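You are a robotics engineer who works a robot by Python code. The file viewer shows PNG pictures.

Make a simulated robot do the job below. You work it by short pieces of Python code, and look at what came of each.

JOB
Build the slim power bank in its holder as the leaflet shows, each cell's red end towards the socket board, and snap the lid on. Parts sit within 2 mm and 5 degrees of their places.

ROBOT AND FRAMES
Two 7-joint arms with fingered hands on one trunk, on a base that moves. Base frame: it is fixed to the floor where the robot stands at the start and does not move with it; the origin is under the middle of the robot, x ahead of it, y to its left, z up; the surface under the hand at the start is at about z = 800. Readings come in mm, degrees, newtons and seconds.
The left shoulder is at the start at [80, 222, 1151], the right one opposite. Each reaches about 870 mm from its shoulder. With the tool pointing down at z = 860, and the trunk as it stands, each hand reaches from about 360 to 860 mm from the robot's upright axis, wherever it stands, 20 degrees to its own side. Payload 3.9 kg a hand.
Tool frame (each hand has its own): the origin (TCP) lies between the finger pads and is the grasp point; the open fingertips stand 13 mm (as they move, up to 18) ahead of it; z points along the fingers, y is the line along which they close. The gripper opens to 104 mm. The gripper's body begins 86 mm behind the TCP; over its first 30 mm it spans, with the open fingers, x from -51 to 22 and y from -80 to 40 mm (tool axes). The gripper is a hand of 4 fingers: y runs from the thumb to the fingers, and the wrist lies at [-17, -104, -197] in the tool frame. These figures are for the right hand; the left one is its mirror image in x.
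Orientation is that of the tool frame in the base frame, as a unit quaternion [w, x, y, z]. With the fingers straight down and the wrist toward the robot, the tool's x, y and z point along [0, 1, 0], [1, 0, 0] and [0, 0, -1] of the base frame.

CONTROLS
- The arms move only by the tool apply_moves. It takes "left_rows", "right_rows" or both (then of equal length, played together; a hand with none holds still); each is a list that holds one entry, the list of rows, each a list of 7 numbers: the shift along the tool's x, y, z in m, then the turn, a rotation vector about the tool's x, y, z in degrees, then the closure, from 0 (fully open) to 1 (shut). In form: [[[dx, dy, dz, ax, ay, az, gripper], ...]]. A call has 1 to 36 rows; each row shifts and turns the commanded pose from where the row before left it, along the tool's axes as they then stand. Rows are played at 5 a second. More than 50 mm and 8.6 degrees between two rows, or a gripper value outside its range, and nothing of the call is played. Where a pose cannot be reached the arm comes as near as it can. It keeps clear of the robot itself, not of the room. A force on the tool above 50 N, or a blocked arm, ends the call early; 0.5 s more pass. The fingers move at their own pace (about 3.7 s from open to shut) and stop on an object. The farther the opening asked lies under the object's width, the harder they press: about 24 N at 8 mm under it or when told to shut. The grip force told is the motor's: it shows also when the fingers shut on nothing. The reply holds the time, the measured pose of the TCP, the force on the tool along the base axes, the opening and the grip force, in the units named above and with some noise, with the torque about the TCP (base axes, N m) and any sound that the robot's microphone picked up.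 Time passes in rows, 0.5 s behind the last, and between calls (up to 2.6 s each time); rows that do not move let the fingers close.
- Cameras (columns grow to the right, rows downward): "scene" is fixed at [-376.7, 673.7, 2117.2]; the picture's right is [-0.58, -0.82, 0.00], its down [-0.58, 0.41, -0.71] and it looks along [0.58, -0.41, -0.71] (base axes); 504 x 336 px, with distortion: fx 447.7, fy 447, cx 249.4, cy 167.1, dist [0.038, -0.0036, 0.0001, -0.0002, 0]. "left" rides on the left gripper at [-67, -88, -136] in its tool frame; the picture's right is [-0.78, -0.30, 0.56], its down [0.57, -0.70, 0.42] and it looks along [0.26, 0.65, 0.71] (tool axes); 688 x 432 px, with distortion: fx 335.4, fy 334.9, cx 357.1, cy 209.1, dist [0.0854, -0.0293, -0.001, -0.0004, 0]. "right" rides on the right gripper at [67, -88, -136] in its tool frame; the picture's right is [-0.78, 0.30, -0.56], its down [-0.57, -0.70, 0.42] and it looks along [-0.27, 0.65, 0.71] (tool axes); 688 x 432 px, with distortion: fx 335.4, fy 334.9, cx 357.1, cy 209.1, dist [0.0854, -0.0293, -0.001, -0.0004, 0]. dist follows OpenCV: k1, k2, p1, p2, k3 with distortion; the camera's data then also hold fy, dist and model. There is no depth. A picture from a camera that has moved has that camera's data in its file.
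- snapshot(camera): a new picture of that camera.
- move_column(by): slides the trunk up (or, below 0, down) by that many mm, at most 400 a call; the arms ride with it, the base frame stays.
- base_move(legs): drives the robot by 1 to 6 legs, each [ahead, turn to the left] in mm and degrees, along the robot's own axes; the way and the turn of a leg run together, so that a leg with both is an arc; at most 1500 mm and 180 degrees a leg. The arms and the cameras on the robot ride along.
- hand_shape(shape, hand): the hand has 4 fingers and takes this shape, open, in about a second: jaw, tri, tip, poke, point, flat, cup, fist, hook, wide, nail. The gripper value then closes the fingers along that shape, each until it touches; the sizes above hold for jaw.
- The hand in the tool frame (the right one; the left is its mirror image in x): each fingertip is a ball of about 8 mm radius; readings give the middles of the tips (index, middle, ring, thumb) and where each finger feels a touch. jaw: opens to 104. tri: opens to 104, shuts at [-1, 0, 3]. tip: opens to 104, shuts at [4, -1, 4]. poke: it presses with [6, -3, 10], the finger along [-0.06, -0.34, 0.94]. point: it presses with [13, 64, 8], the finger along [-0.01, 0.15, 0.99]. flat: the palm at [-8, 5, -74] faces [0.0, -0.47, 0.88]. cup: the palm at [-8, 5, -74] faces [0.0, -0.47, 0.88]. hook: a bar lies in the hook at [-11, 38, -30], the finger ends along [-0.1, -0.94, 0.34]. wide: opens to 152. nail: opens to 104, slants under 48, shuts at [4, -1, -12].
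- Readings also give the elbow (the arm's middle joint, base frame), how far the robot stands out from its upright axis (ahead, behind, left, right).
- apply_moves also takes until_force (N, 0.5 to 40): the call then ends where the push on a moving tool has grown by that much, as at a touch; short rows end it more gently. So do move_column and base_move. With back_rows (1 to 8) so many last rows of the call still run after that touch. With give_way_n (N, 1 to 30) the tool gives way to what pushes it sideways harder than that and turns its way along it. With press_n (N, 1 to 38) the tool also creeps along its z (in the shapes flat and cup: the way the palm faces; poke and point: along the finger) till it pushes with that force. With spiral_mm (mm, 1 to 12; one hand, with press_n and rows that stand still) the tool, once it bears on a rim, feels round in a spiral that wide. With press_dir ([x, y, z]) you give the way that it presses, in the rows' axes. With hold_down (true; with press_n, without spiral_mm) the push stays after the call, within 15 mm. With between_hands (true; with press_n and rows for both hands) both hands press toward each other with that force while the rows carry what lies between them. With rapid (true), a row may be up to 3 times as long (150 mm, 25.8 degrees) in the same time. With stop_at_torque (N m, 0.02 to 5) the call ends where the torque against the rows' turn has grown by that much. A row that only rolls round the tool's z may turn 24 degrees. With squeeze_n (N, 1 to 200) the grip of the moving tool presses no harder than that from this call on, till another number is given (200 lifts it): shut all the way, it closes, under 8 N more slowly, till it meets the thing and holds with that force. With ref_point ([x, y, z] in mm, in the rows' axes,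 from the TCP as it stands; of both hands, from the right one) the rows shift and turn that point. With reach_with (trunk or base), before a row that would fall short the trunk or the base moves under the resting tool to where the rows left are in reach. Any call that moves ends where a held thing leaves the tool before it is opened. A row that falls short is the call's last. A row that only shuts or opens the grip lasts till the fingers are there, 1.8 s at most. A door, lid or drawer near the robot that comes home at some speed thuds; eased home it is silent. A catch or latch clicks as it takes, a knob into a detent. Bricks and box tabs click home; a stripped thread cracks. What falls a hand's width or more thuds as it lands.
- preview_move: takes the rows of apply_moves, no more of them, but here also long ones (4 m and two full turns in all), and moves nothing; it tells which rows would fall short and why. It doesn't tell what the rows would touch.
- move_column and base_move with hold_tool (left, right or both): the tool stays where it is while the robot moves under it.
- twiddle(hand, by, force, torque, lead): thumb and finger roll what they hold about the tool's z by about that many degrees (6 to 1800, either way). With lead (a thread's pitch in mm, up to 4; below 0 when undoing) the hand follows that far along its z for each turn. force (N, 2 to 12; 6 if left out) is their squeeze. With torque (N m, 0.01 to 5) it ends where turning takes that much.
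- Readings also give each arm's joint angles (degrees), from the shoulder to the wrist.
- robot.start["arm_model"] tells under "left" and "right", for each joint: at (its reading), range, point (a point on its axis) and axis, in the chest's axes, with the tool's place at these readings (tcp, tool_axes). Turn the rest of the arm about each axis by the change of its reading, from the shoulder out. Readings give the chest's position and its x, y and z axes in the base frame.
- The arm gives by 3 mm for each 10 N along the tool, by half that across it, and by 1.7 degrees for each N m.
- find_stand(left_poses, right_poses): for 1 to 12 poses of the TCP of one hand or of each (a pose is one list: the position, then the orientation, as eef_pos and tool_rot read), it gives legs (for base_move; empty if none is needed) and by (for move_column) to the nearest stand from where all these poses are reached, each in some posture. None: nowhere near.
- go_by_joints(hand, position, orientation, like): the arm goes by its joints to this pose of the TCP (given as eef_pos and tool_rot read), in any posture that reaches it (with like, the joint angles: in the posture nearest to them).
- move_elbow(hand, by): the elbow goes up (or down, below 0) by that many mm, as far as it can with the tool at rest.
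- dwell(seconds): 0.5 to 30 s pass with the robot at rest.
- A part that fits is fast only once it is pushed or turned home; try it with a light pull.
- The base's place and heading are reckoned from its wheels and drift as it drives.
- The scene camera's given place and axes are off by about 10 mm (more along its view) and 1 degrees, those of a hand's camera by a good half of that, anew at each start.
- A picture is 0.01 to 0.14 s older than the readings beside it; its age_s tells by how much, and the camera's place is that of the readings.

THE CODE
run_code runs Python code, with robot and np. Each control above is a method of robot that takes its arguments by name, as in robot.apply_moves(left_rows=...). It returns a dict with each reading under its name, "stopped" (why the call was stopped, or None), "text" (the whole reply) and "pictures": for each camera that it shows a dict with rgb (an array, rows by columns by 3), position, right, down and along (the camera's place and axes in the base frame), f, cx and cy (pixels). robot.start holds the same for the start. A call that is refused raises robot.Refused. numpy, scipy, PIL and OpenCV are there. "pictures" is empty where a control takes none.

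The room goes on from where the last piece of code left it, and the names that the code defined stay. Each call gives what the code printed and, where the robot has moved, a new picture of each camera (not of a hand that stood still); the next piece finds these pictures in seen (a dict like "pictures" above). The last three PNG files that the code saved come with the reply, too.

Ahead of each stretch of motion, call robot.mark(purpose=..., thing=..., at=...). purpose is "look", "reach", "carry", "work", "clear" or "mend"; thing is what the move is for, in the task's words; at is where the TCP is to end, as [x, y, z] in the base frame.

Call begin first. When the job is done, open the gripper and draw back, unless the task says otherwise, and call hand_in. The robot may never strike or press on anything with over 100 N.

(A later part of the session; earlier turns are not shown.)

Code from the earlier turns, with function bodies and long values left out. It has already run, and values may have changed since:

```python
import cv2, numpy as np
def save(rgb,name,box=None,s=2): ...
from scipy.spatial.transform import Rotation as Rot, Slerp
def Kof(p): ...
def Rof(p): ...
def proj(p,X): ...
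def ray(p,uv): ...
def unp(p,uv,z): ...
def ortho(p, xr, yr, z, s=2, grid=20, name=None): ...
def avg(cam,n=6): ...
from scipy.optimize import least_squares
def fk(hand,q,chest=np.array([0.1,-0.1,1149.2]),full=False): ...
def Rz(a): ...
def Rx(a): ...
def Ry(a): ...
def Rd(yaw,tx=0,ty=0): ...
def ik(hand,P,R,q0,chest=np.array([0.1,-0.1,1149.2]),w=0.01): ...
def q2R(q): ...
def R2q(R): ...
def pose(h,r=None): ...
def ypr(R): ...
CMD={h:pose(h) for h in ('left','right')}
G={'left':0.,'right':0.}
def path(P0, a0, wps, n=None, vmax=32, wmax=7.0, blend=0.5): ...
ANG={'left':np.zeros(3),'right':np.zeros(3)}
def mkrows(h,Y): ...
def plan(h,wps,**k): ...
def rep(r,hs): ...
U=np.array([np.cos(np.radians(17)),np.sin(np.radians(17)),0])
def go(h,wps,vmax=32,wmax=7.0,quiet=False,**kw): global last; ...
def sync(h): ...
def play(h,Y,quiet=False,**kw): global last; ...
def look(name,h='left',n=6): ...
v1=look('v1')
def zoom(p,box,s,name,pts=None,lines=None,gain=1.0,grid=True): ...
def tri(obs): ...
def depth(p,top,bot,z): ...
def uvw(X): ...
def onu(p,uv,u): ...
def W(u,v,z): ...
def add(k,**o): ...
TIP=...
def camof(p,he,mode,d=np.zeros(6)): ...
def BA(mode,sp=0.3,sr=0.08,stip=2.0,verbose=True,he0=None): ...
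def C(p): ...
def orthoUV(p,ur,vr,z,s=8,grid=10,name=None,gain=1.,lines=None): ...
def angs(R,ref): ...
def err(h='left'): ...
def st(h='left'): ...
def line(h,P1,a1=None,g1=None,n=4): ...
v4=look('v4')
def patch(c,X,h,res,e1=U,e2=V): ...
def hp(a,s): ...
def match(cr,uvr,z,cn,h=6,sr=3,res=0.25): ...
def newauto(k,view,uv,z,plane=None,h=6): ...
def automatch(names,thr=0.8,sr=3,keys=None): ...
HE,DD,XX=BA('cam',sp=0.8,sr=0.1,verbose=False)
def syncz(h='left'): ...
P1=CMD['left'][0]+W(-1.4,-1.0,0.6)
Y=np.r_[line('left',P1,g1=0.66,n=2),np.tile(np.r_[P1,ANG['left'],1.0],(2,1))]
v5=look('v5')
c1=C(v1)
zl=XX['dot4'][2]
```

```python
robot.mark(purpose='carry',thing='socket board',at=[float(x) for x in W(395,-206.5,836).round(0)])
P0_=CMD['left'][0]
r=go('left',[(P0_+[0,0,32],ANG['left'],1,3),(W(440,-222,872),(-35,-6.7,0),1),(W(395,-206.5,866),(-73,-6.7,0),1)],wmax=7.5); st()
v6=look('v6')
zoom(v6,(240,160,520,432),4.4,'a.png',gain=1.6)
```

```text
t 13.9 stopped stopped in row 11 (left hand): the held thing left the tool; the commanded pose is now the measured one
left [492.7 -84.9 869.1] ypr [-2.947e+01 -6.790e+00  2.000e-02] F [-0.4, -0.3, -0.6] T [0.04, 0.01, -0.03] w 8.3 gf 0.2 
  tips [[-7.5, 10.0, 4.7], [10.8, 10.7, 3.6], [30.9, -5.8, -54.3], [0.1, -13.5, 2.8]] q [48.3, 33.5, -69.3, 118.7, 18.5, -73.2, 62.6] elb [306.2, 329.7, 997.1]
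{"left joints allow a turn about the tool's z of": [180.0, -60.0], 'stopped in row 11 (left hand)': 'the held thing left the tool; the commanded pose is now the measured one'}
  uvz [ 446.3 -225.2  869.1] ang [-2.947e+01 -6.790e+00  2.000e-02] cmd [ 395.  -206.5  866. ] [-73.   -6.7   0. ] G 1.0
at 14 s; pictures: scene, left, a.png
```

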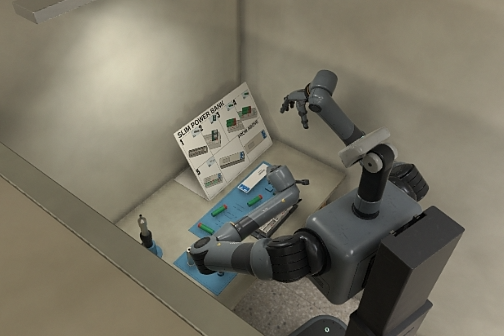

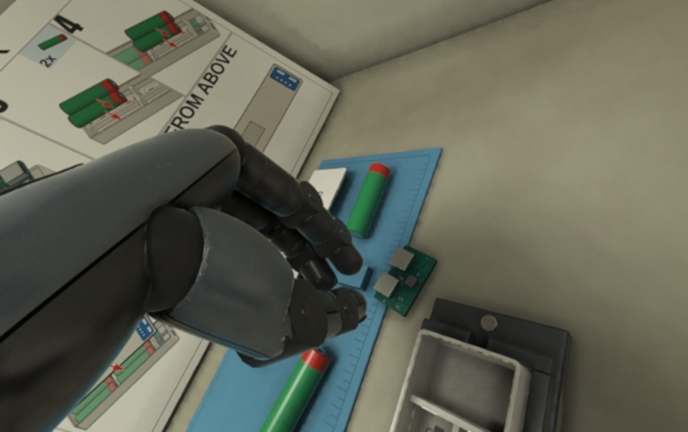

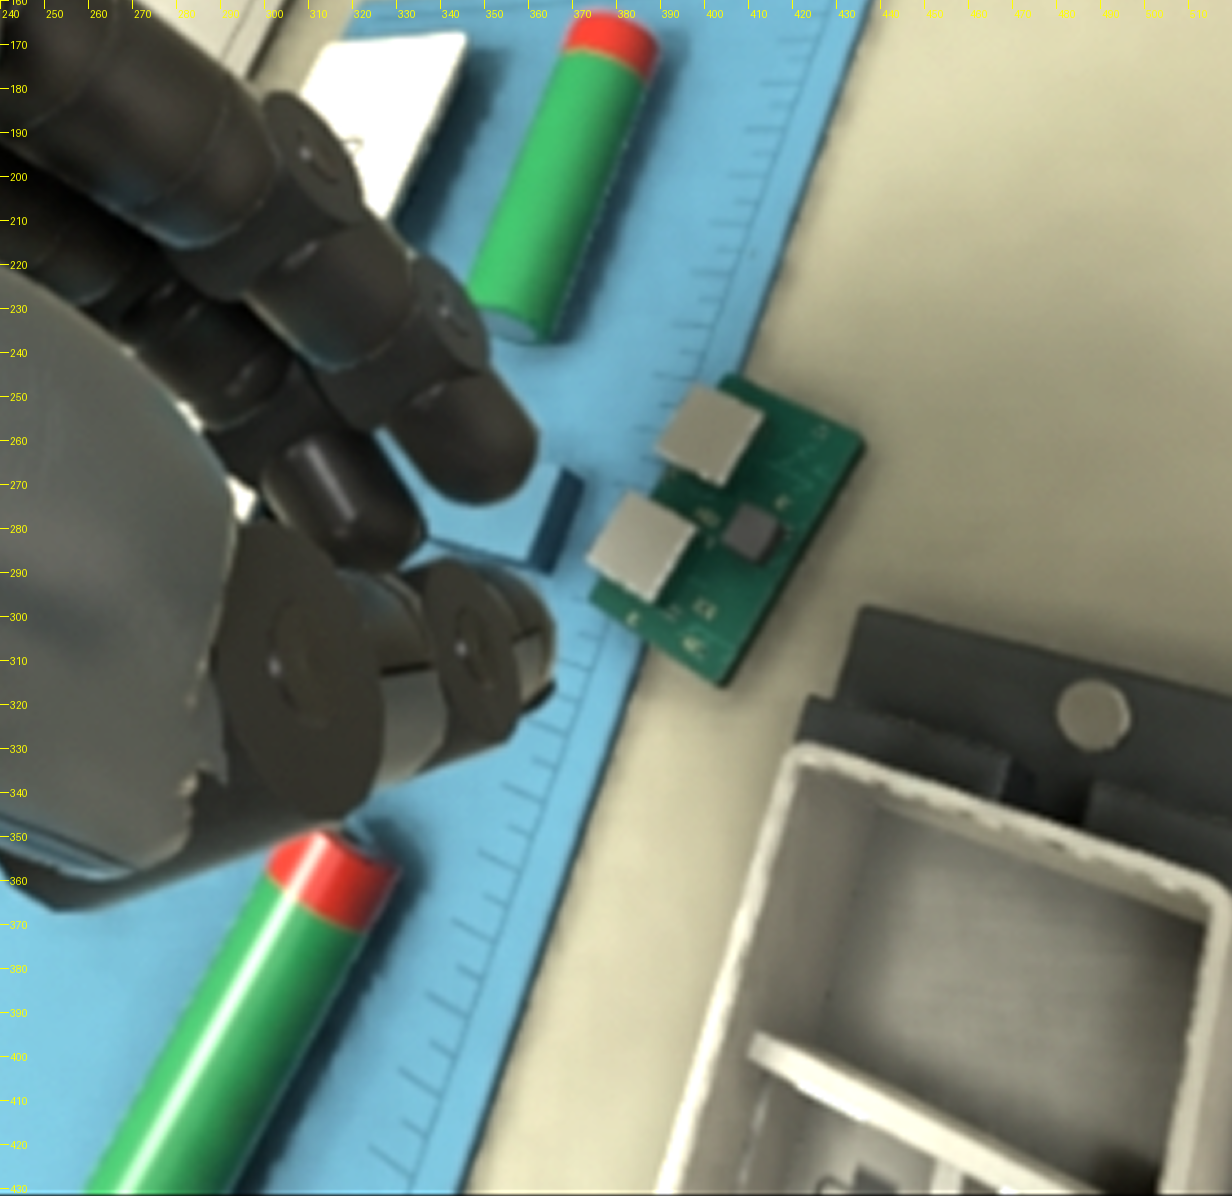

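```python
def fullsync(h='left'):
    P,R=pose(h); ANG[h]=angs(R,ANG[h][0]); CMD[h]=(P,Rd(*ANG[h]))
fullsync(); st()
automatch(['v5','v6'],sr=4)
c6=C(v6)
orthoUV(c6,(350,530),(-320,-150),804,6,10,'a.png',1.3)
zoom(v6,(360,230,450,325),12,'b.png',gain=1.5)
zoom(v6,(380,290,590,432),6,'c.png',gain=1.4)
```

```text
uvz [ 446.3 -225.2  869.1] ang [-2.947e+01 -6.790e+00  2.000e-02] cmd [ 446.3 -225.2  869.1] [-2.947e+01 -6.790e+00  2.000e-02] G 1.0
v5 ['matc1b 0.90 [0.9 0.1]', 'tickend 0.91 [ 0.4 -0.1]', 'G 0.96 [1.1 0.1]', 'arn 0.98 [1.  0.2]', 'sp4 0.91 [0.3 0. ]', 'lidc 0.98 [0.9 0.1]']
v6 ['tickend 0.80 [ 0.4 -2.1]', 'lidc 0.97 [ 1.6 -2.2]']
at 14 s; pictures: a.png, b.png, c.png
```

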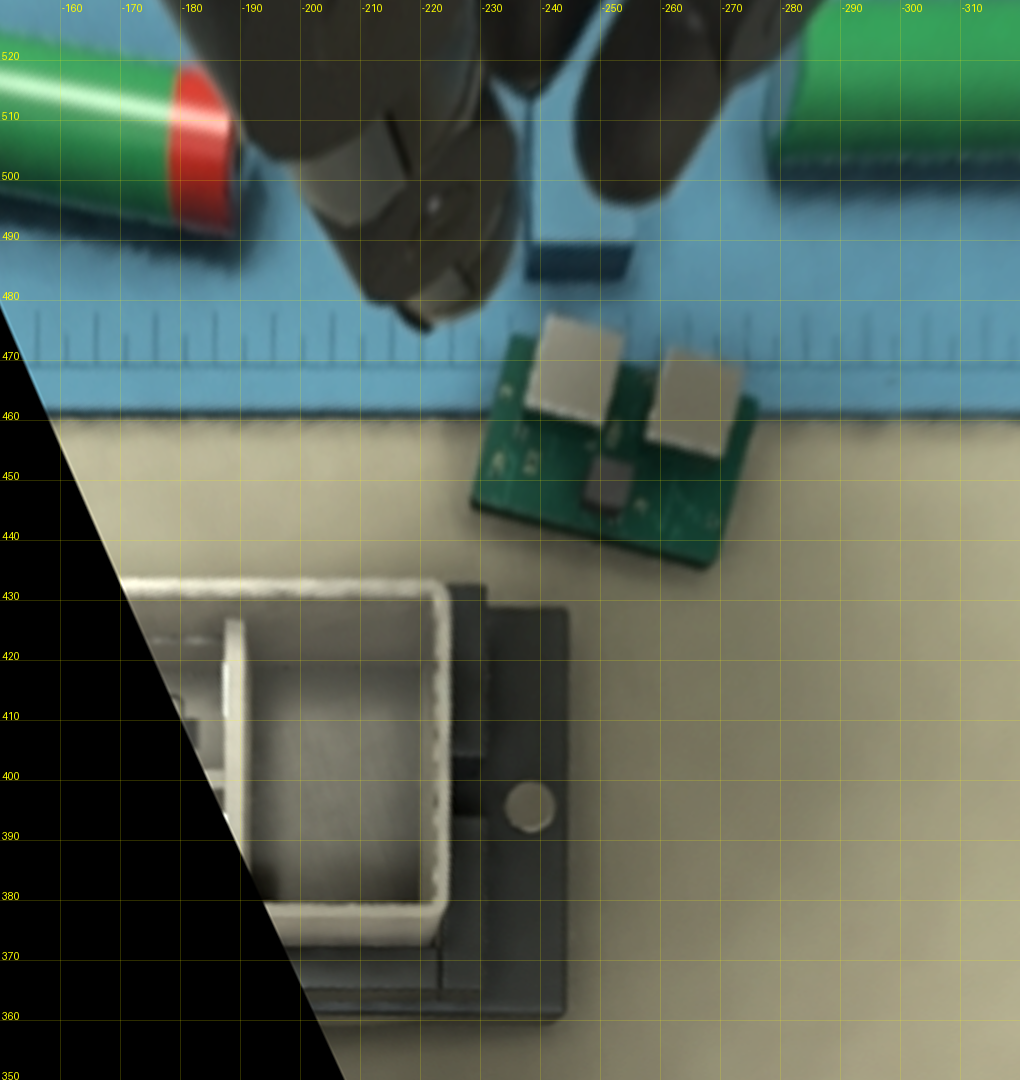

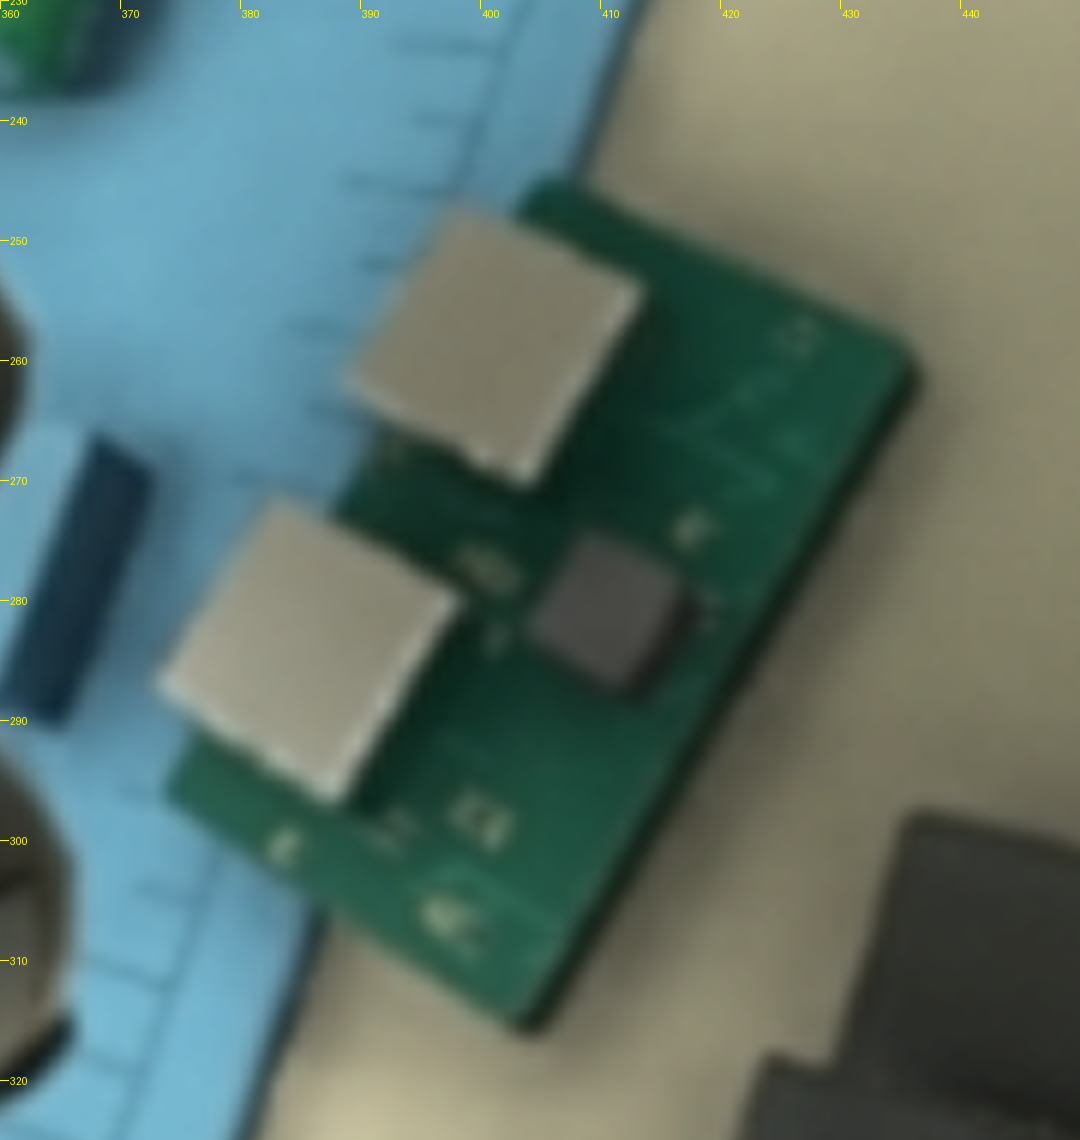

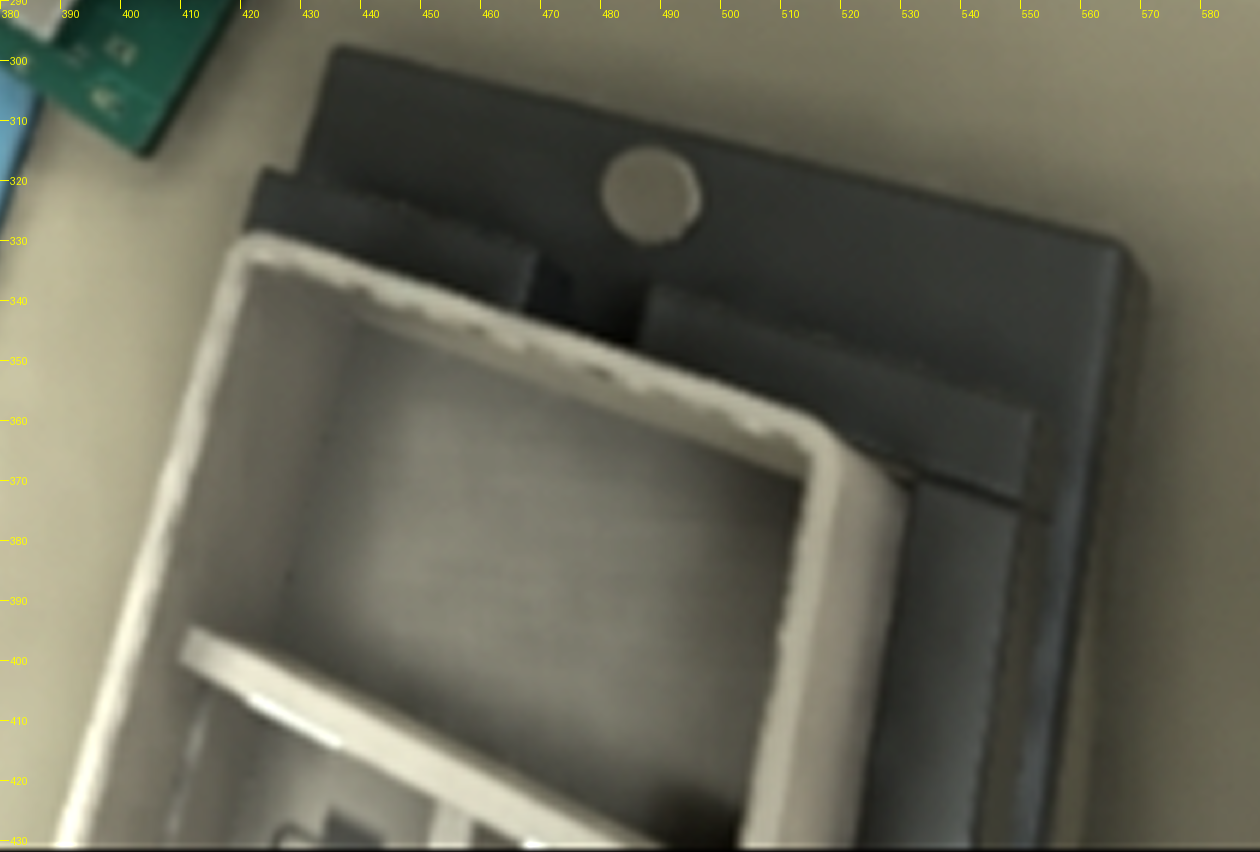

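```python
add('screwR',v1=(618,141.3),v6=(488.2,322.3)); add('plateA',v1=(567.3,125.3),v6=(435.6,297)); add('pkfloor',v1=(564.8,155.2),v6=(439,342.5))
add('div1',v1=(540,179),v6=(411.8,394)); add('div2',v1=(537.5,182.5),v6=(409.7,400.3)); add('rimA',v1=(561.3,138.3),v6=(421.3,331.5)); add('rimB',v1=(649.5,155),v6=(516.5,362.5))
HE,DD,XX=BA('cam',sp=0.8,sr=0.1)
automatch(['v6'],sr=2,thr=0.7)
for mode in ('tool','cam'):
    he,D,X=BA(mode,sp=0.8,sr=0.1)
    for k in ['speck3','screwR','plateA','pkfloor','div1','div2','rimA','rimB']: print('    ',k,uvw(X[k])[0],end='')
    print()
HE,DD,XX=he,D,X
# board model: x toward sockets, y left, z up; origin middle of the PCB top
BM=dict(sA1=(13,16.5,6.3),sA2=(-1,16.5,6.3),sA3=(-1,3.5,6.3),sA4=(13,3.5,6.3),sB1=(13,-3.5,6.3),sB2=(-1,-3.5,6.3),sB3=(-1,-16.5,6.3),sB4=(13,-16.5,6.3),
 FL=(13,21.5,0),FR=(13,-21.5,0),RL=(-13,21.5,0),RR=(-13,-21.5,0))
b0=np.mean([XX[k] for k in BM if k[0]=='s'],0)-W(6,0,6.3)
for k in ['chip','smd1','smd2','smd3','smd4']: BM[k]=tuple(uvw(XX[k]-b0)[0])
print(uvw(b0),BM)
def fitobj(c,obs,model,x0,prior=None):
    Pm=np.array([model[k] for k in obs]); uv=np.array(list(obs.values()))
    def f(x):
        R=Rot.from_euler('ZYX',x[3:],degrees=True).as_matrix(); r=(proj(c,Pm@R.T+x[:3])-uv).ravel()/0.4
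        return r if prior is None else np.r_[r,(x-x0)/prior]
    s=least_squares(f,x0); return s.x,np.sqrt(np.mean(s.fun[:uv.size]**2))*0.4
ob6=dict(sA1=(372.8,287),sA2=(388,297.3),sA3=(398.7,279.6),sA4=(383,270.8),sB1=(388.3,262.3),sB2=(404,270.7),sB3=(413.7,253.7),sB4=(398.3,246),FL=(373.3,296.5),FR=(405.3,243.8),RL=(403.2,315.8),RR=(436,258.8),chip=(410.4,281),smd1=(397.7,306.7),smd2=(400.2,298.2),smd3=(426.7,258),smd4=(417.7,274))
c6=C(v6)
x,e=fitobj(c6,ob6,BM,np.r_[W(454,-251,804),3,0,0],np.array([50,50,1,50,5,5])); print(uvw(x[:3]),x[3:],e)
```

```text
cam cost 26.7 he [-6.14  0.36  2.76 -0.06 -0.24 -0.08  0.09 -0.71 -0.04] sd [0.91 1.21 1.33 0.22 0.14 0.14 0.28 0.96 0.9 ]
   start [ 0.06  0.71 -0.34  0.06  0.01  0.01] rms 0.09 13
   v1 [-0.02 -0.75 -0.3  -0.02  0.02 -0.12] rms 0.17 37
   v2 [-0.28  0.31  0.17  0.02 -0.06  0.13] rms 0.18 25
   v3 [-0.13 -0.77  1.04 -0.02 -0.01 -0.  ] rms 0.07 6
   v4 [ 0.45  0.15  0.3  -0.04 -0.   -0.  ] rms 0.14 19
   v5 [-0.06 -0.1  -0.31 -0.    0.01 -0.02] rms 0.03 6
   v6 [-0.01  0.38 -0.4   0.02  0.01  0.01] rms 0.1 9
  tipres [[0.3, -0.4], [-0.5, -0.3], [1.4, 1.6], [-0.2, -0.2], [-2.3, -2.9], [0.2, -2.3]]
v6 ['tickend 0.77 [-0.1  0. ]', 'sp4 0.80 [-0.4 -0. ]', 'lidc 0.96 [ 0.4 -0.1]']
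tool cost 26.3 he [-6.38 -0.11  2.6  -0.16 -0.26 -0.08 -0.02 -0.54 -0.06] sd [0.91 1.19 1.31 0.22 0.14 0.14 0.27 0.93 0.89]
   start [-0.16  0.01 -0.7   0.04  0.03 -0.01] rms 0.1 13
   v1 [-0.25  0.26  0.16  0.02  0.02 -0.07] rms 0.17 37
   v2 [-0.05  0.11  0.05  0.01 -0.02 -0.03] rms 0.18 25
   v3 [-0.35 -0.41 -0.84 -0.02  0.04  0.03] rms 0.09 6
   v4 [ 0.98 -0.72  0.45 -0.04 -0.03  0.03] rms 0.14 19
   v5 [ 0.28  0.78  0.71  0.   -0.04  0.03] rms 0.06 6
   v6 [-0.32 -0.02  0.09 -0.01 -0.01  0.01] rms 0.1 10
  tipres [[0.0, -0.0], [-0.6, 0.1], [1.1, 1.9], [-0.4, -0.1], [-2.8, -3.1], [-0.4, -2.8]]
     speck3 [ 535.4 -270.7  803.1]     screwR [ 392.  -236.2  811.5]     plateA [ 425.4 -243.   809.1]     pkfloor [ 414.5 -218.9  811.7]     div1 [ 413.7 -191.   826.1]     div2 [ 413.8 -188.2  826.2]     rimA [ 414.4 -219.   832.1]     rimB [ 369.9 -219.6  831.2]
cam cost 26.8 he [-6.16  0.31  2.65 -0.05 -0.25 -0.07  0.09 -0.79  0.  ] sd [0.91 1.19 1.32 0.22 0.14 0.14 0.27 0.97 0.89]
   start [ 0.05  0.72 -0.36  0.06  0.01  0.01] rms 0.09 13
   v1 [ 0.   -0.77 -0.33 -0.02  0.02 -0.12] rms 0.17 37
   v2 [-0.28  0.31  0.14  0.02 -0.05  0.12] rms 0.18 25
   v3 [-0.13 -0.78  1.01 -0.02 -0.01  0.  ] rms 0.07 6
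   v4 [ 0.45  0.14  0.28 -0.04  0.    0.  ] rms 0.14 19
   v5 [-0.06 -0.11 -0.33 -0.    0.01 -0.02] rms 0.03 6
   v6 [-0.02  0.41 -0.28  0.02  0.01  0.01] rms 0.1 10
  tipres [[0.3, -0.4], [-0.5, -0.3], [1.4, 1.6], [-0.2, -0.3], [-2.4, -2.9], [0.2, -2.4]]
     speck3 [ 534.7 -270.4  803.3]     screwR [ 391.7 -236.2  811.7]     plateA [ 425.1 -242.9  809.3]     pkfloor [ 414.1 -218.8  812. ]     div1 [ 413.3 -191.1  826.4]     div2 [ 413.4 -188.2  826.5]     rimA [ 414.1 -218.9  832.4]     rimB [ 369.7 -219.6  831.6]
[[ 497.  -245.5  814.1]] {'sA1': (13, 16.5, 6.3), 'sA2': (-1, 16.5, 6.3), 'sA3': (-1, 3.5, 6.3), 'sA4': (13, 3.5, 6.3), 'sB1': (13, -3.5, 6.3), 'sB2': (-1, -3.5, 6.3), 'sB3': (-1, -16.5, 6.3), 'sB4': (13, -16.5, 6.3), 'FL': (13, 21.5, 0), 'FR': (13, -21.5, 0), 'RL': (-13, 21.5, 0), 'RR': (-13, -21.5, 0), 'chip': (np.float64(-7.2), np.float64(-0.1), np.float64(3.6)), 'smd1': (np.float64(-6.7), np.float64(18.4), np.float64(0.3)), 'smd2': (np.float64(-5.4), np.float64(13.1), np.float64(0.4)), 'smd3': (np.float64(-7.6), np.float64(-18.8), np.float64(0.9)), 'smd4': (np.float64(-7.5), np.float64(-6.4), np.float64(0.5))}
[[ 454.1 -251.7  804.5]] [ 2.93655046 -7.14756422  0.59358177] 0.21832097241857454
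at 14 s; pictures: none, as the robot has not moved
```

```python
Bx=x.copy(); BR=Rot.from_euler('ZYX',Bx[3:],degrees=True).as_matrix()
gp=Bx[:3]+BR@np.array([5,0,0])
robot.mark(purpose='mend',thing='socket board',at=[float(gp[0]),float(gp[1]),806.])
last=robot.hand_shape(shape='nail',hand='left'); G['left']=0.; rep(last,['left'])
Pg=gp-Rd(-87)@np.array([-4,-1,0]); Pg[2]=846
r=go('left',[(Pg+[0,0,12],(-80,0,0),0.58),(Pg,(-87,0,0),0.6)]); st()
v7=look('v7'); r7=avg('right',6); s7=avg('scene',6)
c7=C(v7)
zoom(v7,(230,150,470,390),5,'a.png',gain=1.8,pts=proj(c7,c7['T'][0]+v7['tips']@c7['T'][1].T))
zoom(r7,(0,230,240,432),5,'b.png',gain=1.5)
```

```text
t 14.9 stopped None
left [492.8 -85.  868.9] ypr [-2.947e+01 -6.790e+00  2.000e-02] F [0.6, 0.1, -0.1] T [-0.03, 0.06, 0.01] w 93.2 gf 0.0 
  tips [[-12.2, 56.3, 2.7], [10.8, -4.1, -43.9], [29.3, -7.3, -54.2], [1.0, -57.2, 1.9]] q [48.3, 33.5, -69.3, 118.8, 18.5, -73.1, 62.6] elb [306.1, 326.4, 1000.8]
t 18.1 stopped None
left [ 516.5 -109.2  846.2] ypr [-87.14  -0.11  -0.  ] F [0.1, 0.3, 0.0] T [-0.05, -0.03, 0.02] w 41.1 gf 0.0 
  tips [[-10.2, 26.1, -13.2], [11.0, -3.2, -48.6], [29.3, -7.0, -56.4], [-1.8, -28.6, -13.6]] q [64.8, 32.7, -69.2, 97.2, 80.8, -52.8, -15.5] elb [351.6, 298.5, 1068.2]
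{"left joints allow a turn about the tool's z of": [90.0, -160.0]}
  uvz [ 462.  -255.4  846.2] ang [-87.14  -0.11  -0.  ] cmd [ 462.5 -254.8  846. ] [-87.   0.   0.] G 0.6000000000000001
at 18 s; pictures: scene, left, a.png, b.png
```

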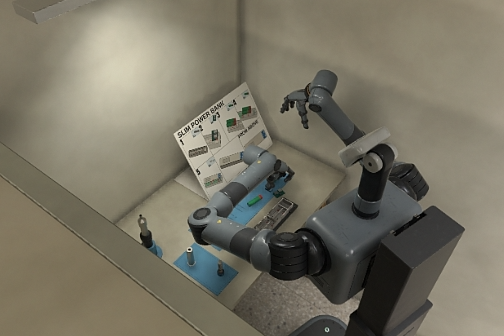

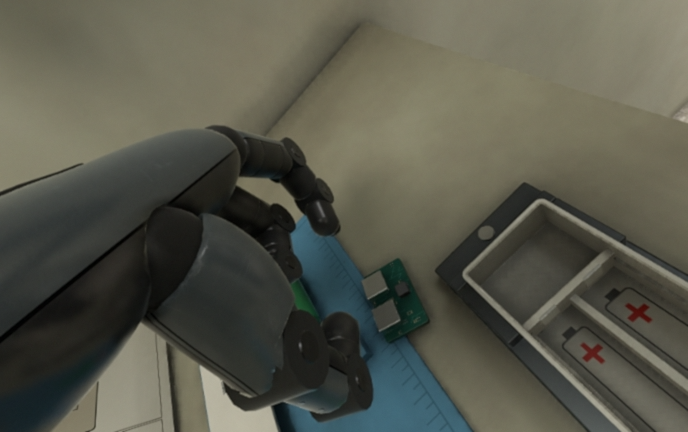

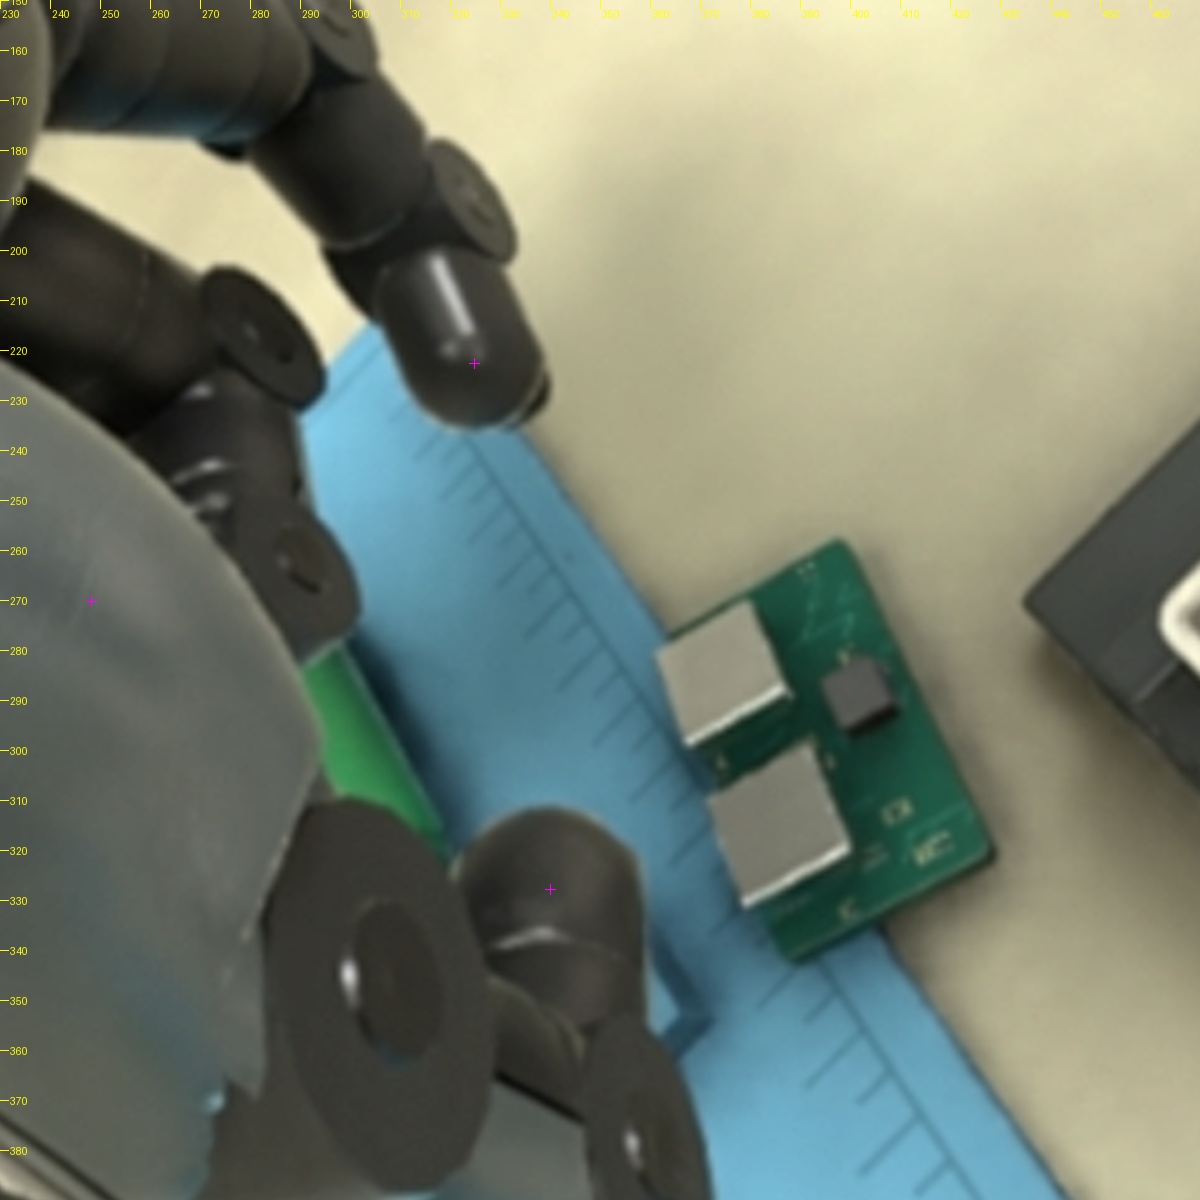

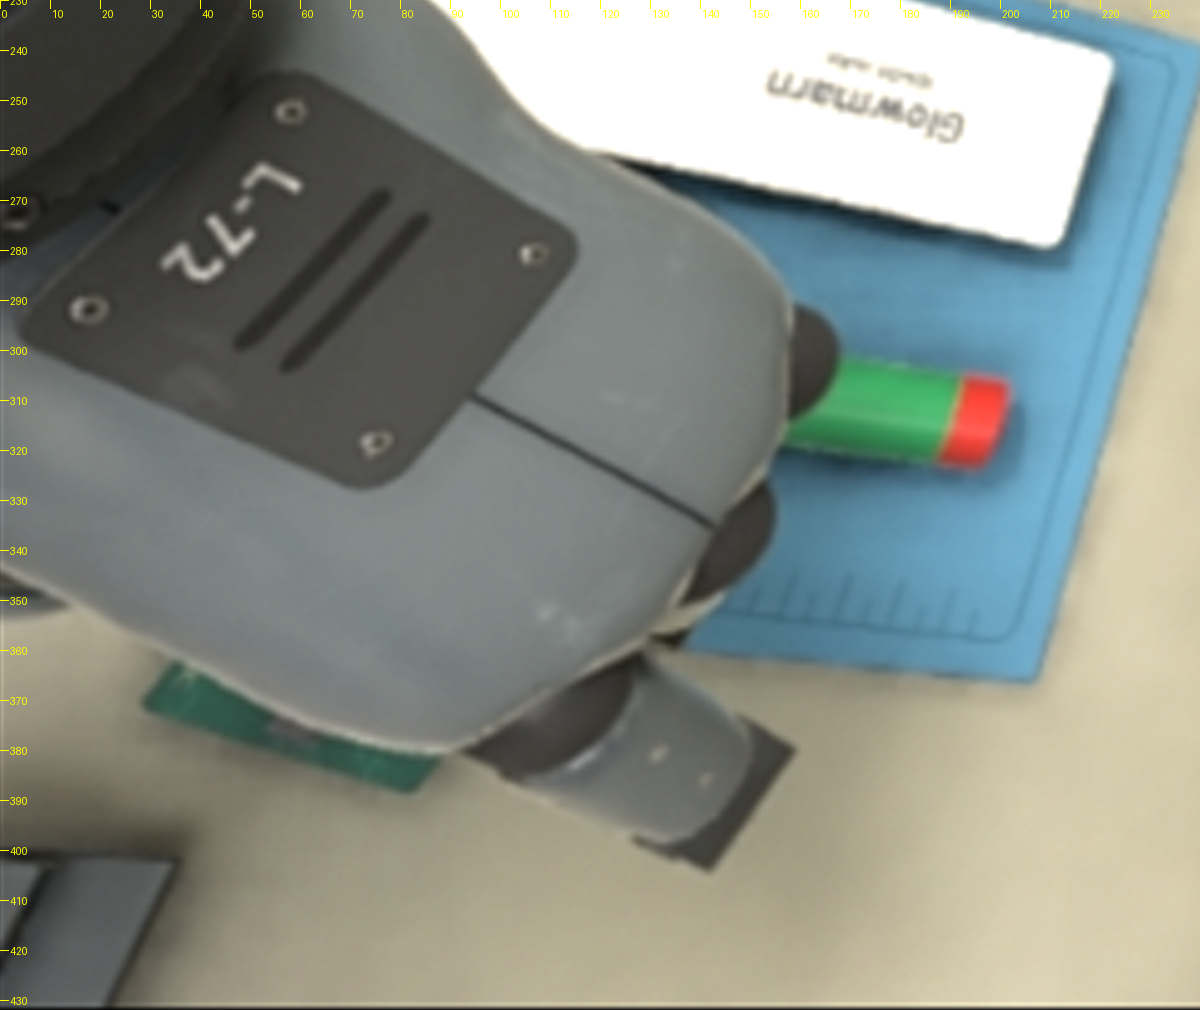

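```python
TIP+= [('v7',0,(324.6,222)),('v7',3,(339.7,329.5))]
ob7=dict(sA1=(378.6,331.7),sA2=(400,319.8),sA3=(392,298.6),sA4=(371,309),sB1=(367.6,299.4),sB2=(387.7,288),sB3=(380.3,269.8),sB4=(361,280.5),FL=(388,341.5),RL=(428,319.5),RR=(398.7,257),chip=(401.5,287.8),smd1=(416.4,319.6),smd2=(409.3,312),smd3=(391.3,264.5))
x7,e=fitobj(c7,ob7,BM,Bx,np.array([50,50,1,50,2,2])); print(uvw(x7[:3]),x7[3:],e, 'camtool-reading',uvw(c7['T'][0]-v7['tool'][0]))
Xs={k:tri([(C(v6),ob6[k]),(c7,ob7[k])])[0] for k in ob7}
A_=np.array([BM[k] for k in Xs],float); B_=np.array(list(Xs.values()))
rr,_=Rot.align_vectors(B_-B_.mean(0),A_-A_.mean(0)); t_=B_.mean(0)-rr.apply(A_.mean(0)); print(uvw(t_),rr.as_euler('ZYX',degrees=True),np.linalg.norm(Xs['RL']-Xs['RR']),np.linalg.norm(Xs['RL']-Xs['FL']))
gp=x7[:3]+BR@np.array([4,0,0]); gp[2]=803.2+9.5+4.5
mid=(v7['tips'][0]+v7['tips'][3])/2
a=np.array([x7[3]-90+9.0,0,0])
Pg=gp-Rd(*a)@mid; eP,eA=err(); print(uvw(Pg),a)
r=go('left',[(Pg+eP+[0,0,18],a+eA,0.6,2),(Pg+eP,a+eA,0.6,2)]); st()
v8=look('v8'); c8=C(v8)
zoom(v8,(260,190,420,370),7,'a.png',gain=1.8,pts=proj(c8,np.r_[c8['T'][0]+v8['tips']@c8['T'][1].T,A_@Rot.from_euler('ZYX',x7[3:],degrees=True).as_matrix().T+x7[:3]]))
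```

```text
[[ 453.8 -250.1  803.5]] [ 3.24763885 -4.57449114  2.05396306] 0.5536645301107773 camtool-reading [[-0.3  0.9 -0.7]]
[[ 454.5 -251.3  802.8]] [ 3.51771955 -5.55947543  2.23633919] 42.58447010392062 25.336213284056285
[[ 463.6 -252.8  803.8]] [-77.75236115   0.           0.        ]
t 19.6 stopped None
left [ 516.1 -106.5  802.5] ypr [-7.76e+01  2.00e-02 -2.30e-01] F [1.1, -0.3, -0.3] T [0.01, -0.01, 0.01] w 41.0 gf 0.0 
  tips [[-10.8, 27.0, -11.4], [11.0, -3.2, -46.1], [30.4, -6.8, -53.8], [-0.5, -28.7, -13.1]] q [60.4, 32.2, -72.7, 97.5, 68.6, -47.8, -3.0] elb [342.2, 305.0, 1045.2]
{"left joints allow a turn about the tool's z of": [90.0, -130.0]}
  uvz [ 462.4 -252.7  802.5] ang [-7.76e+01  2.00e-02 -2.30e-01] cmd [ 464.1 -252.2  803.6] [-77.62   0.11   0.  ] G 0.6000000000000001
at 20 s; pictures: scene, left, a.png
```

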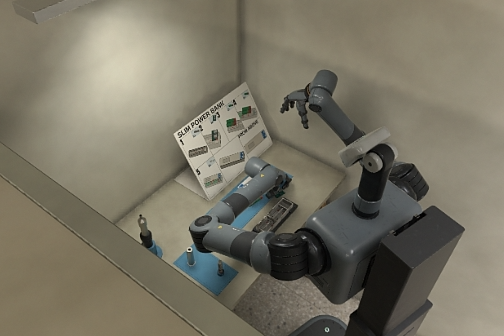

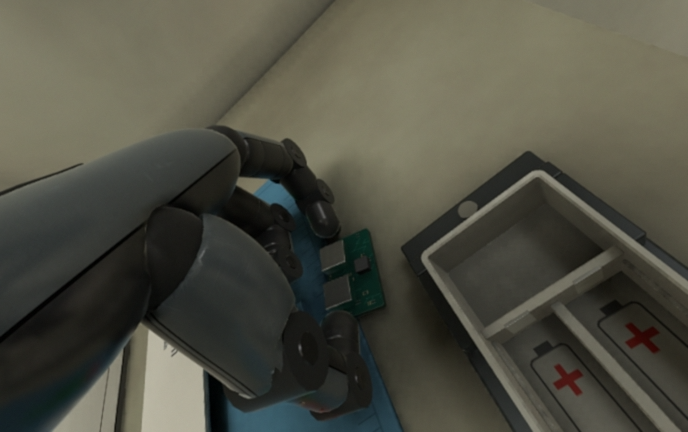

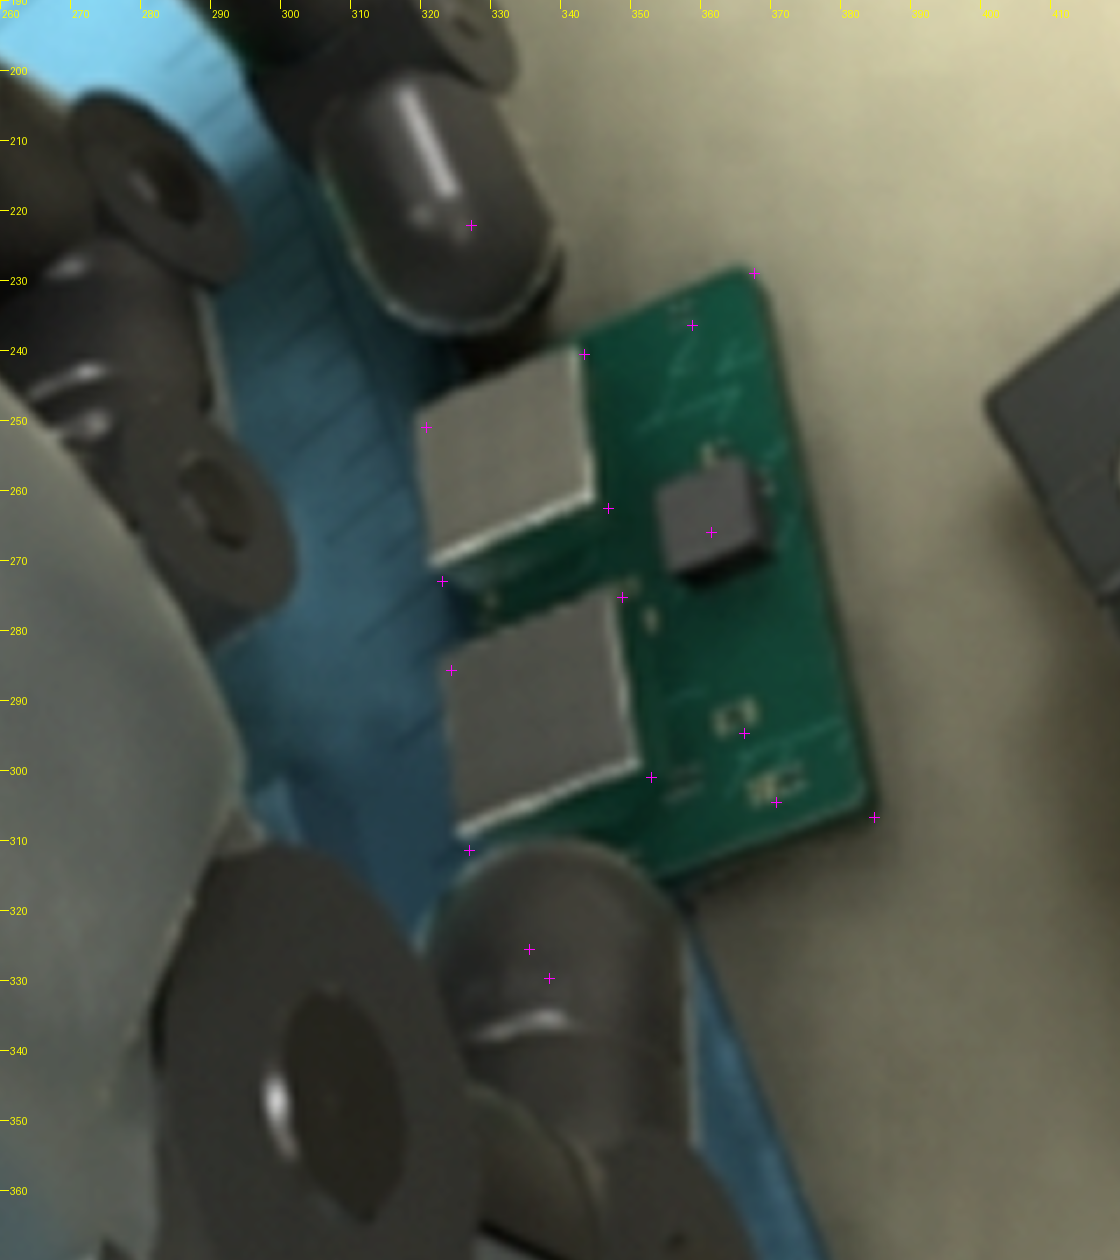

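```python
zoom(v7,(425,170,688,432),4.6,'a.png',gain=1.6)
zoom(v8,(390,140,688,432),4.2,'b.png',gain=1.8)
```

```text
at 20 s; pictures: a.png, b.png
```

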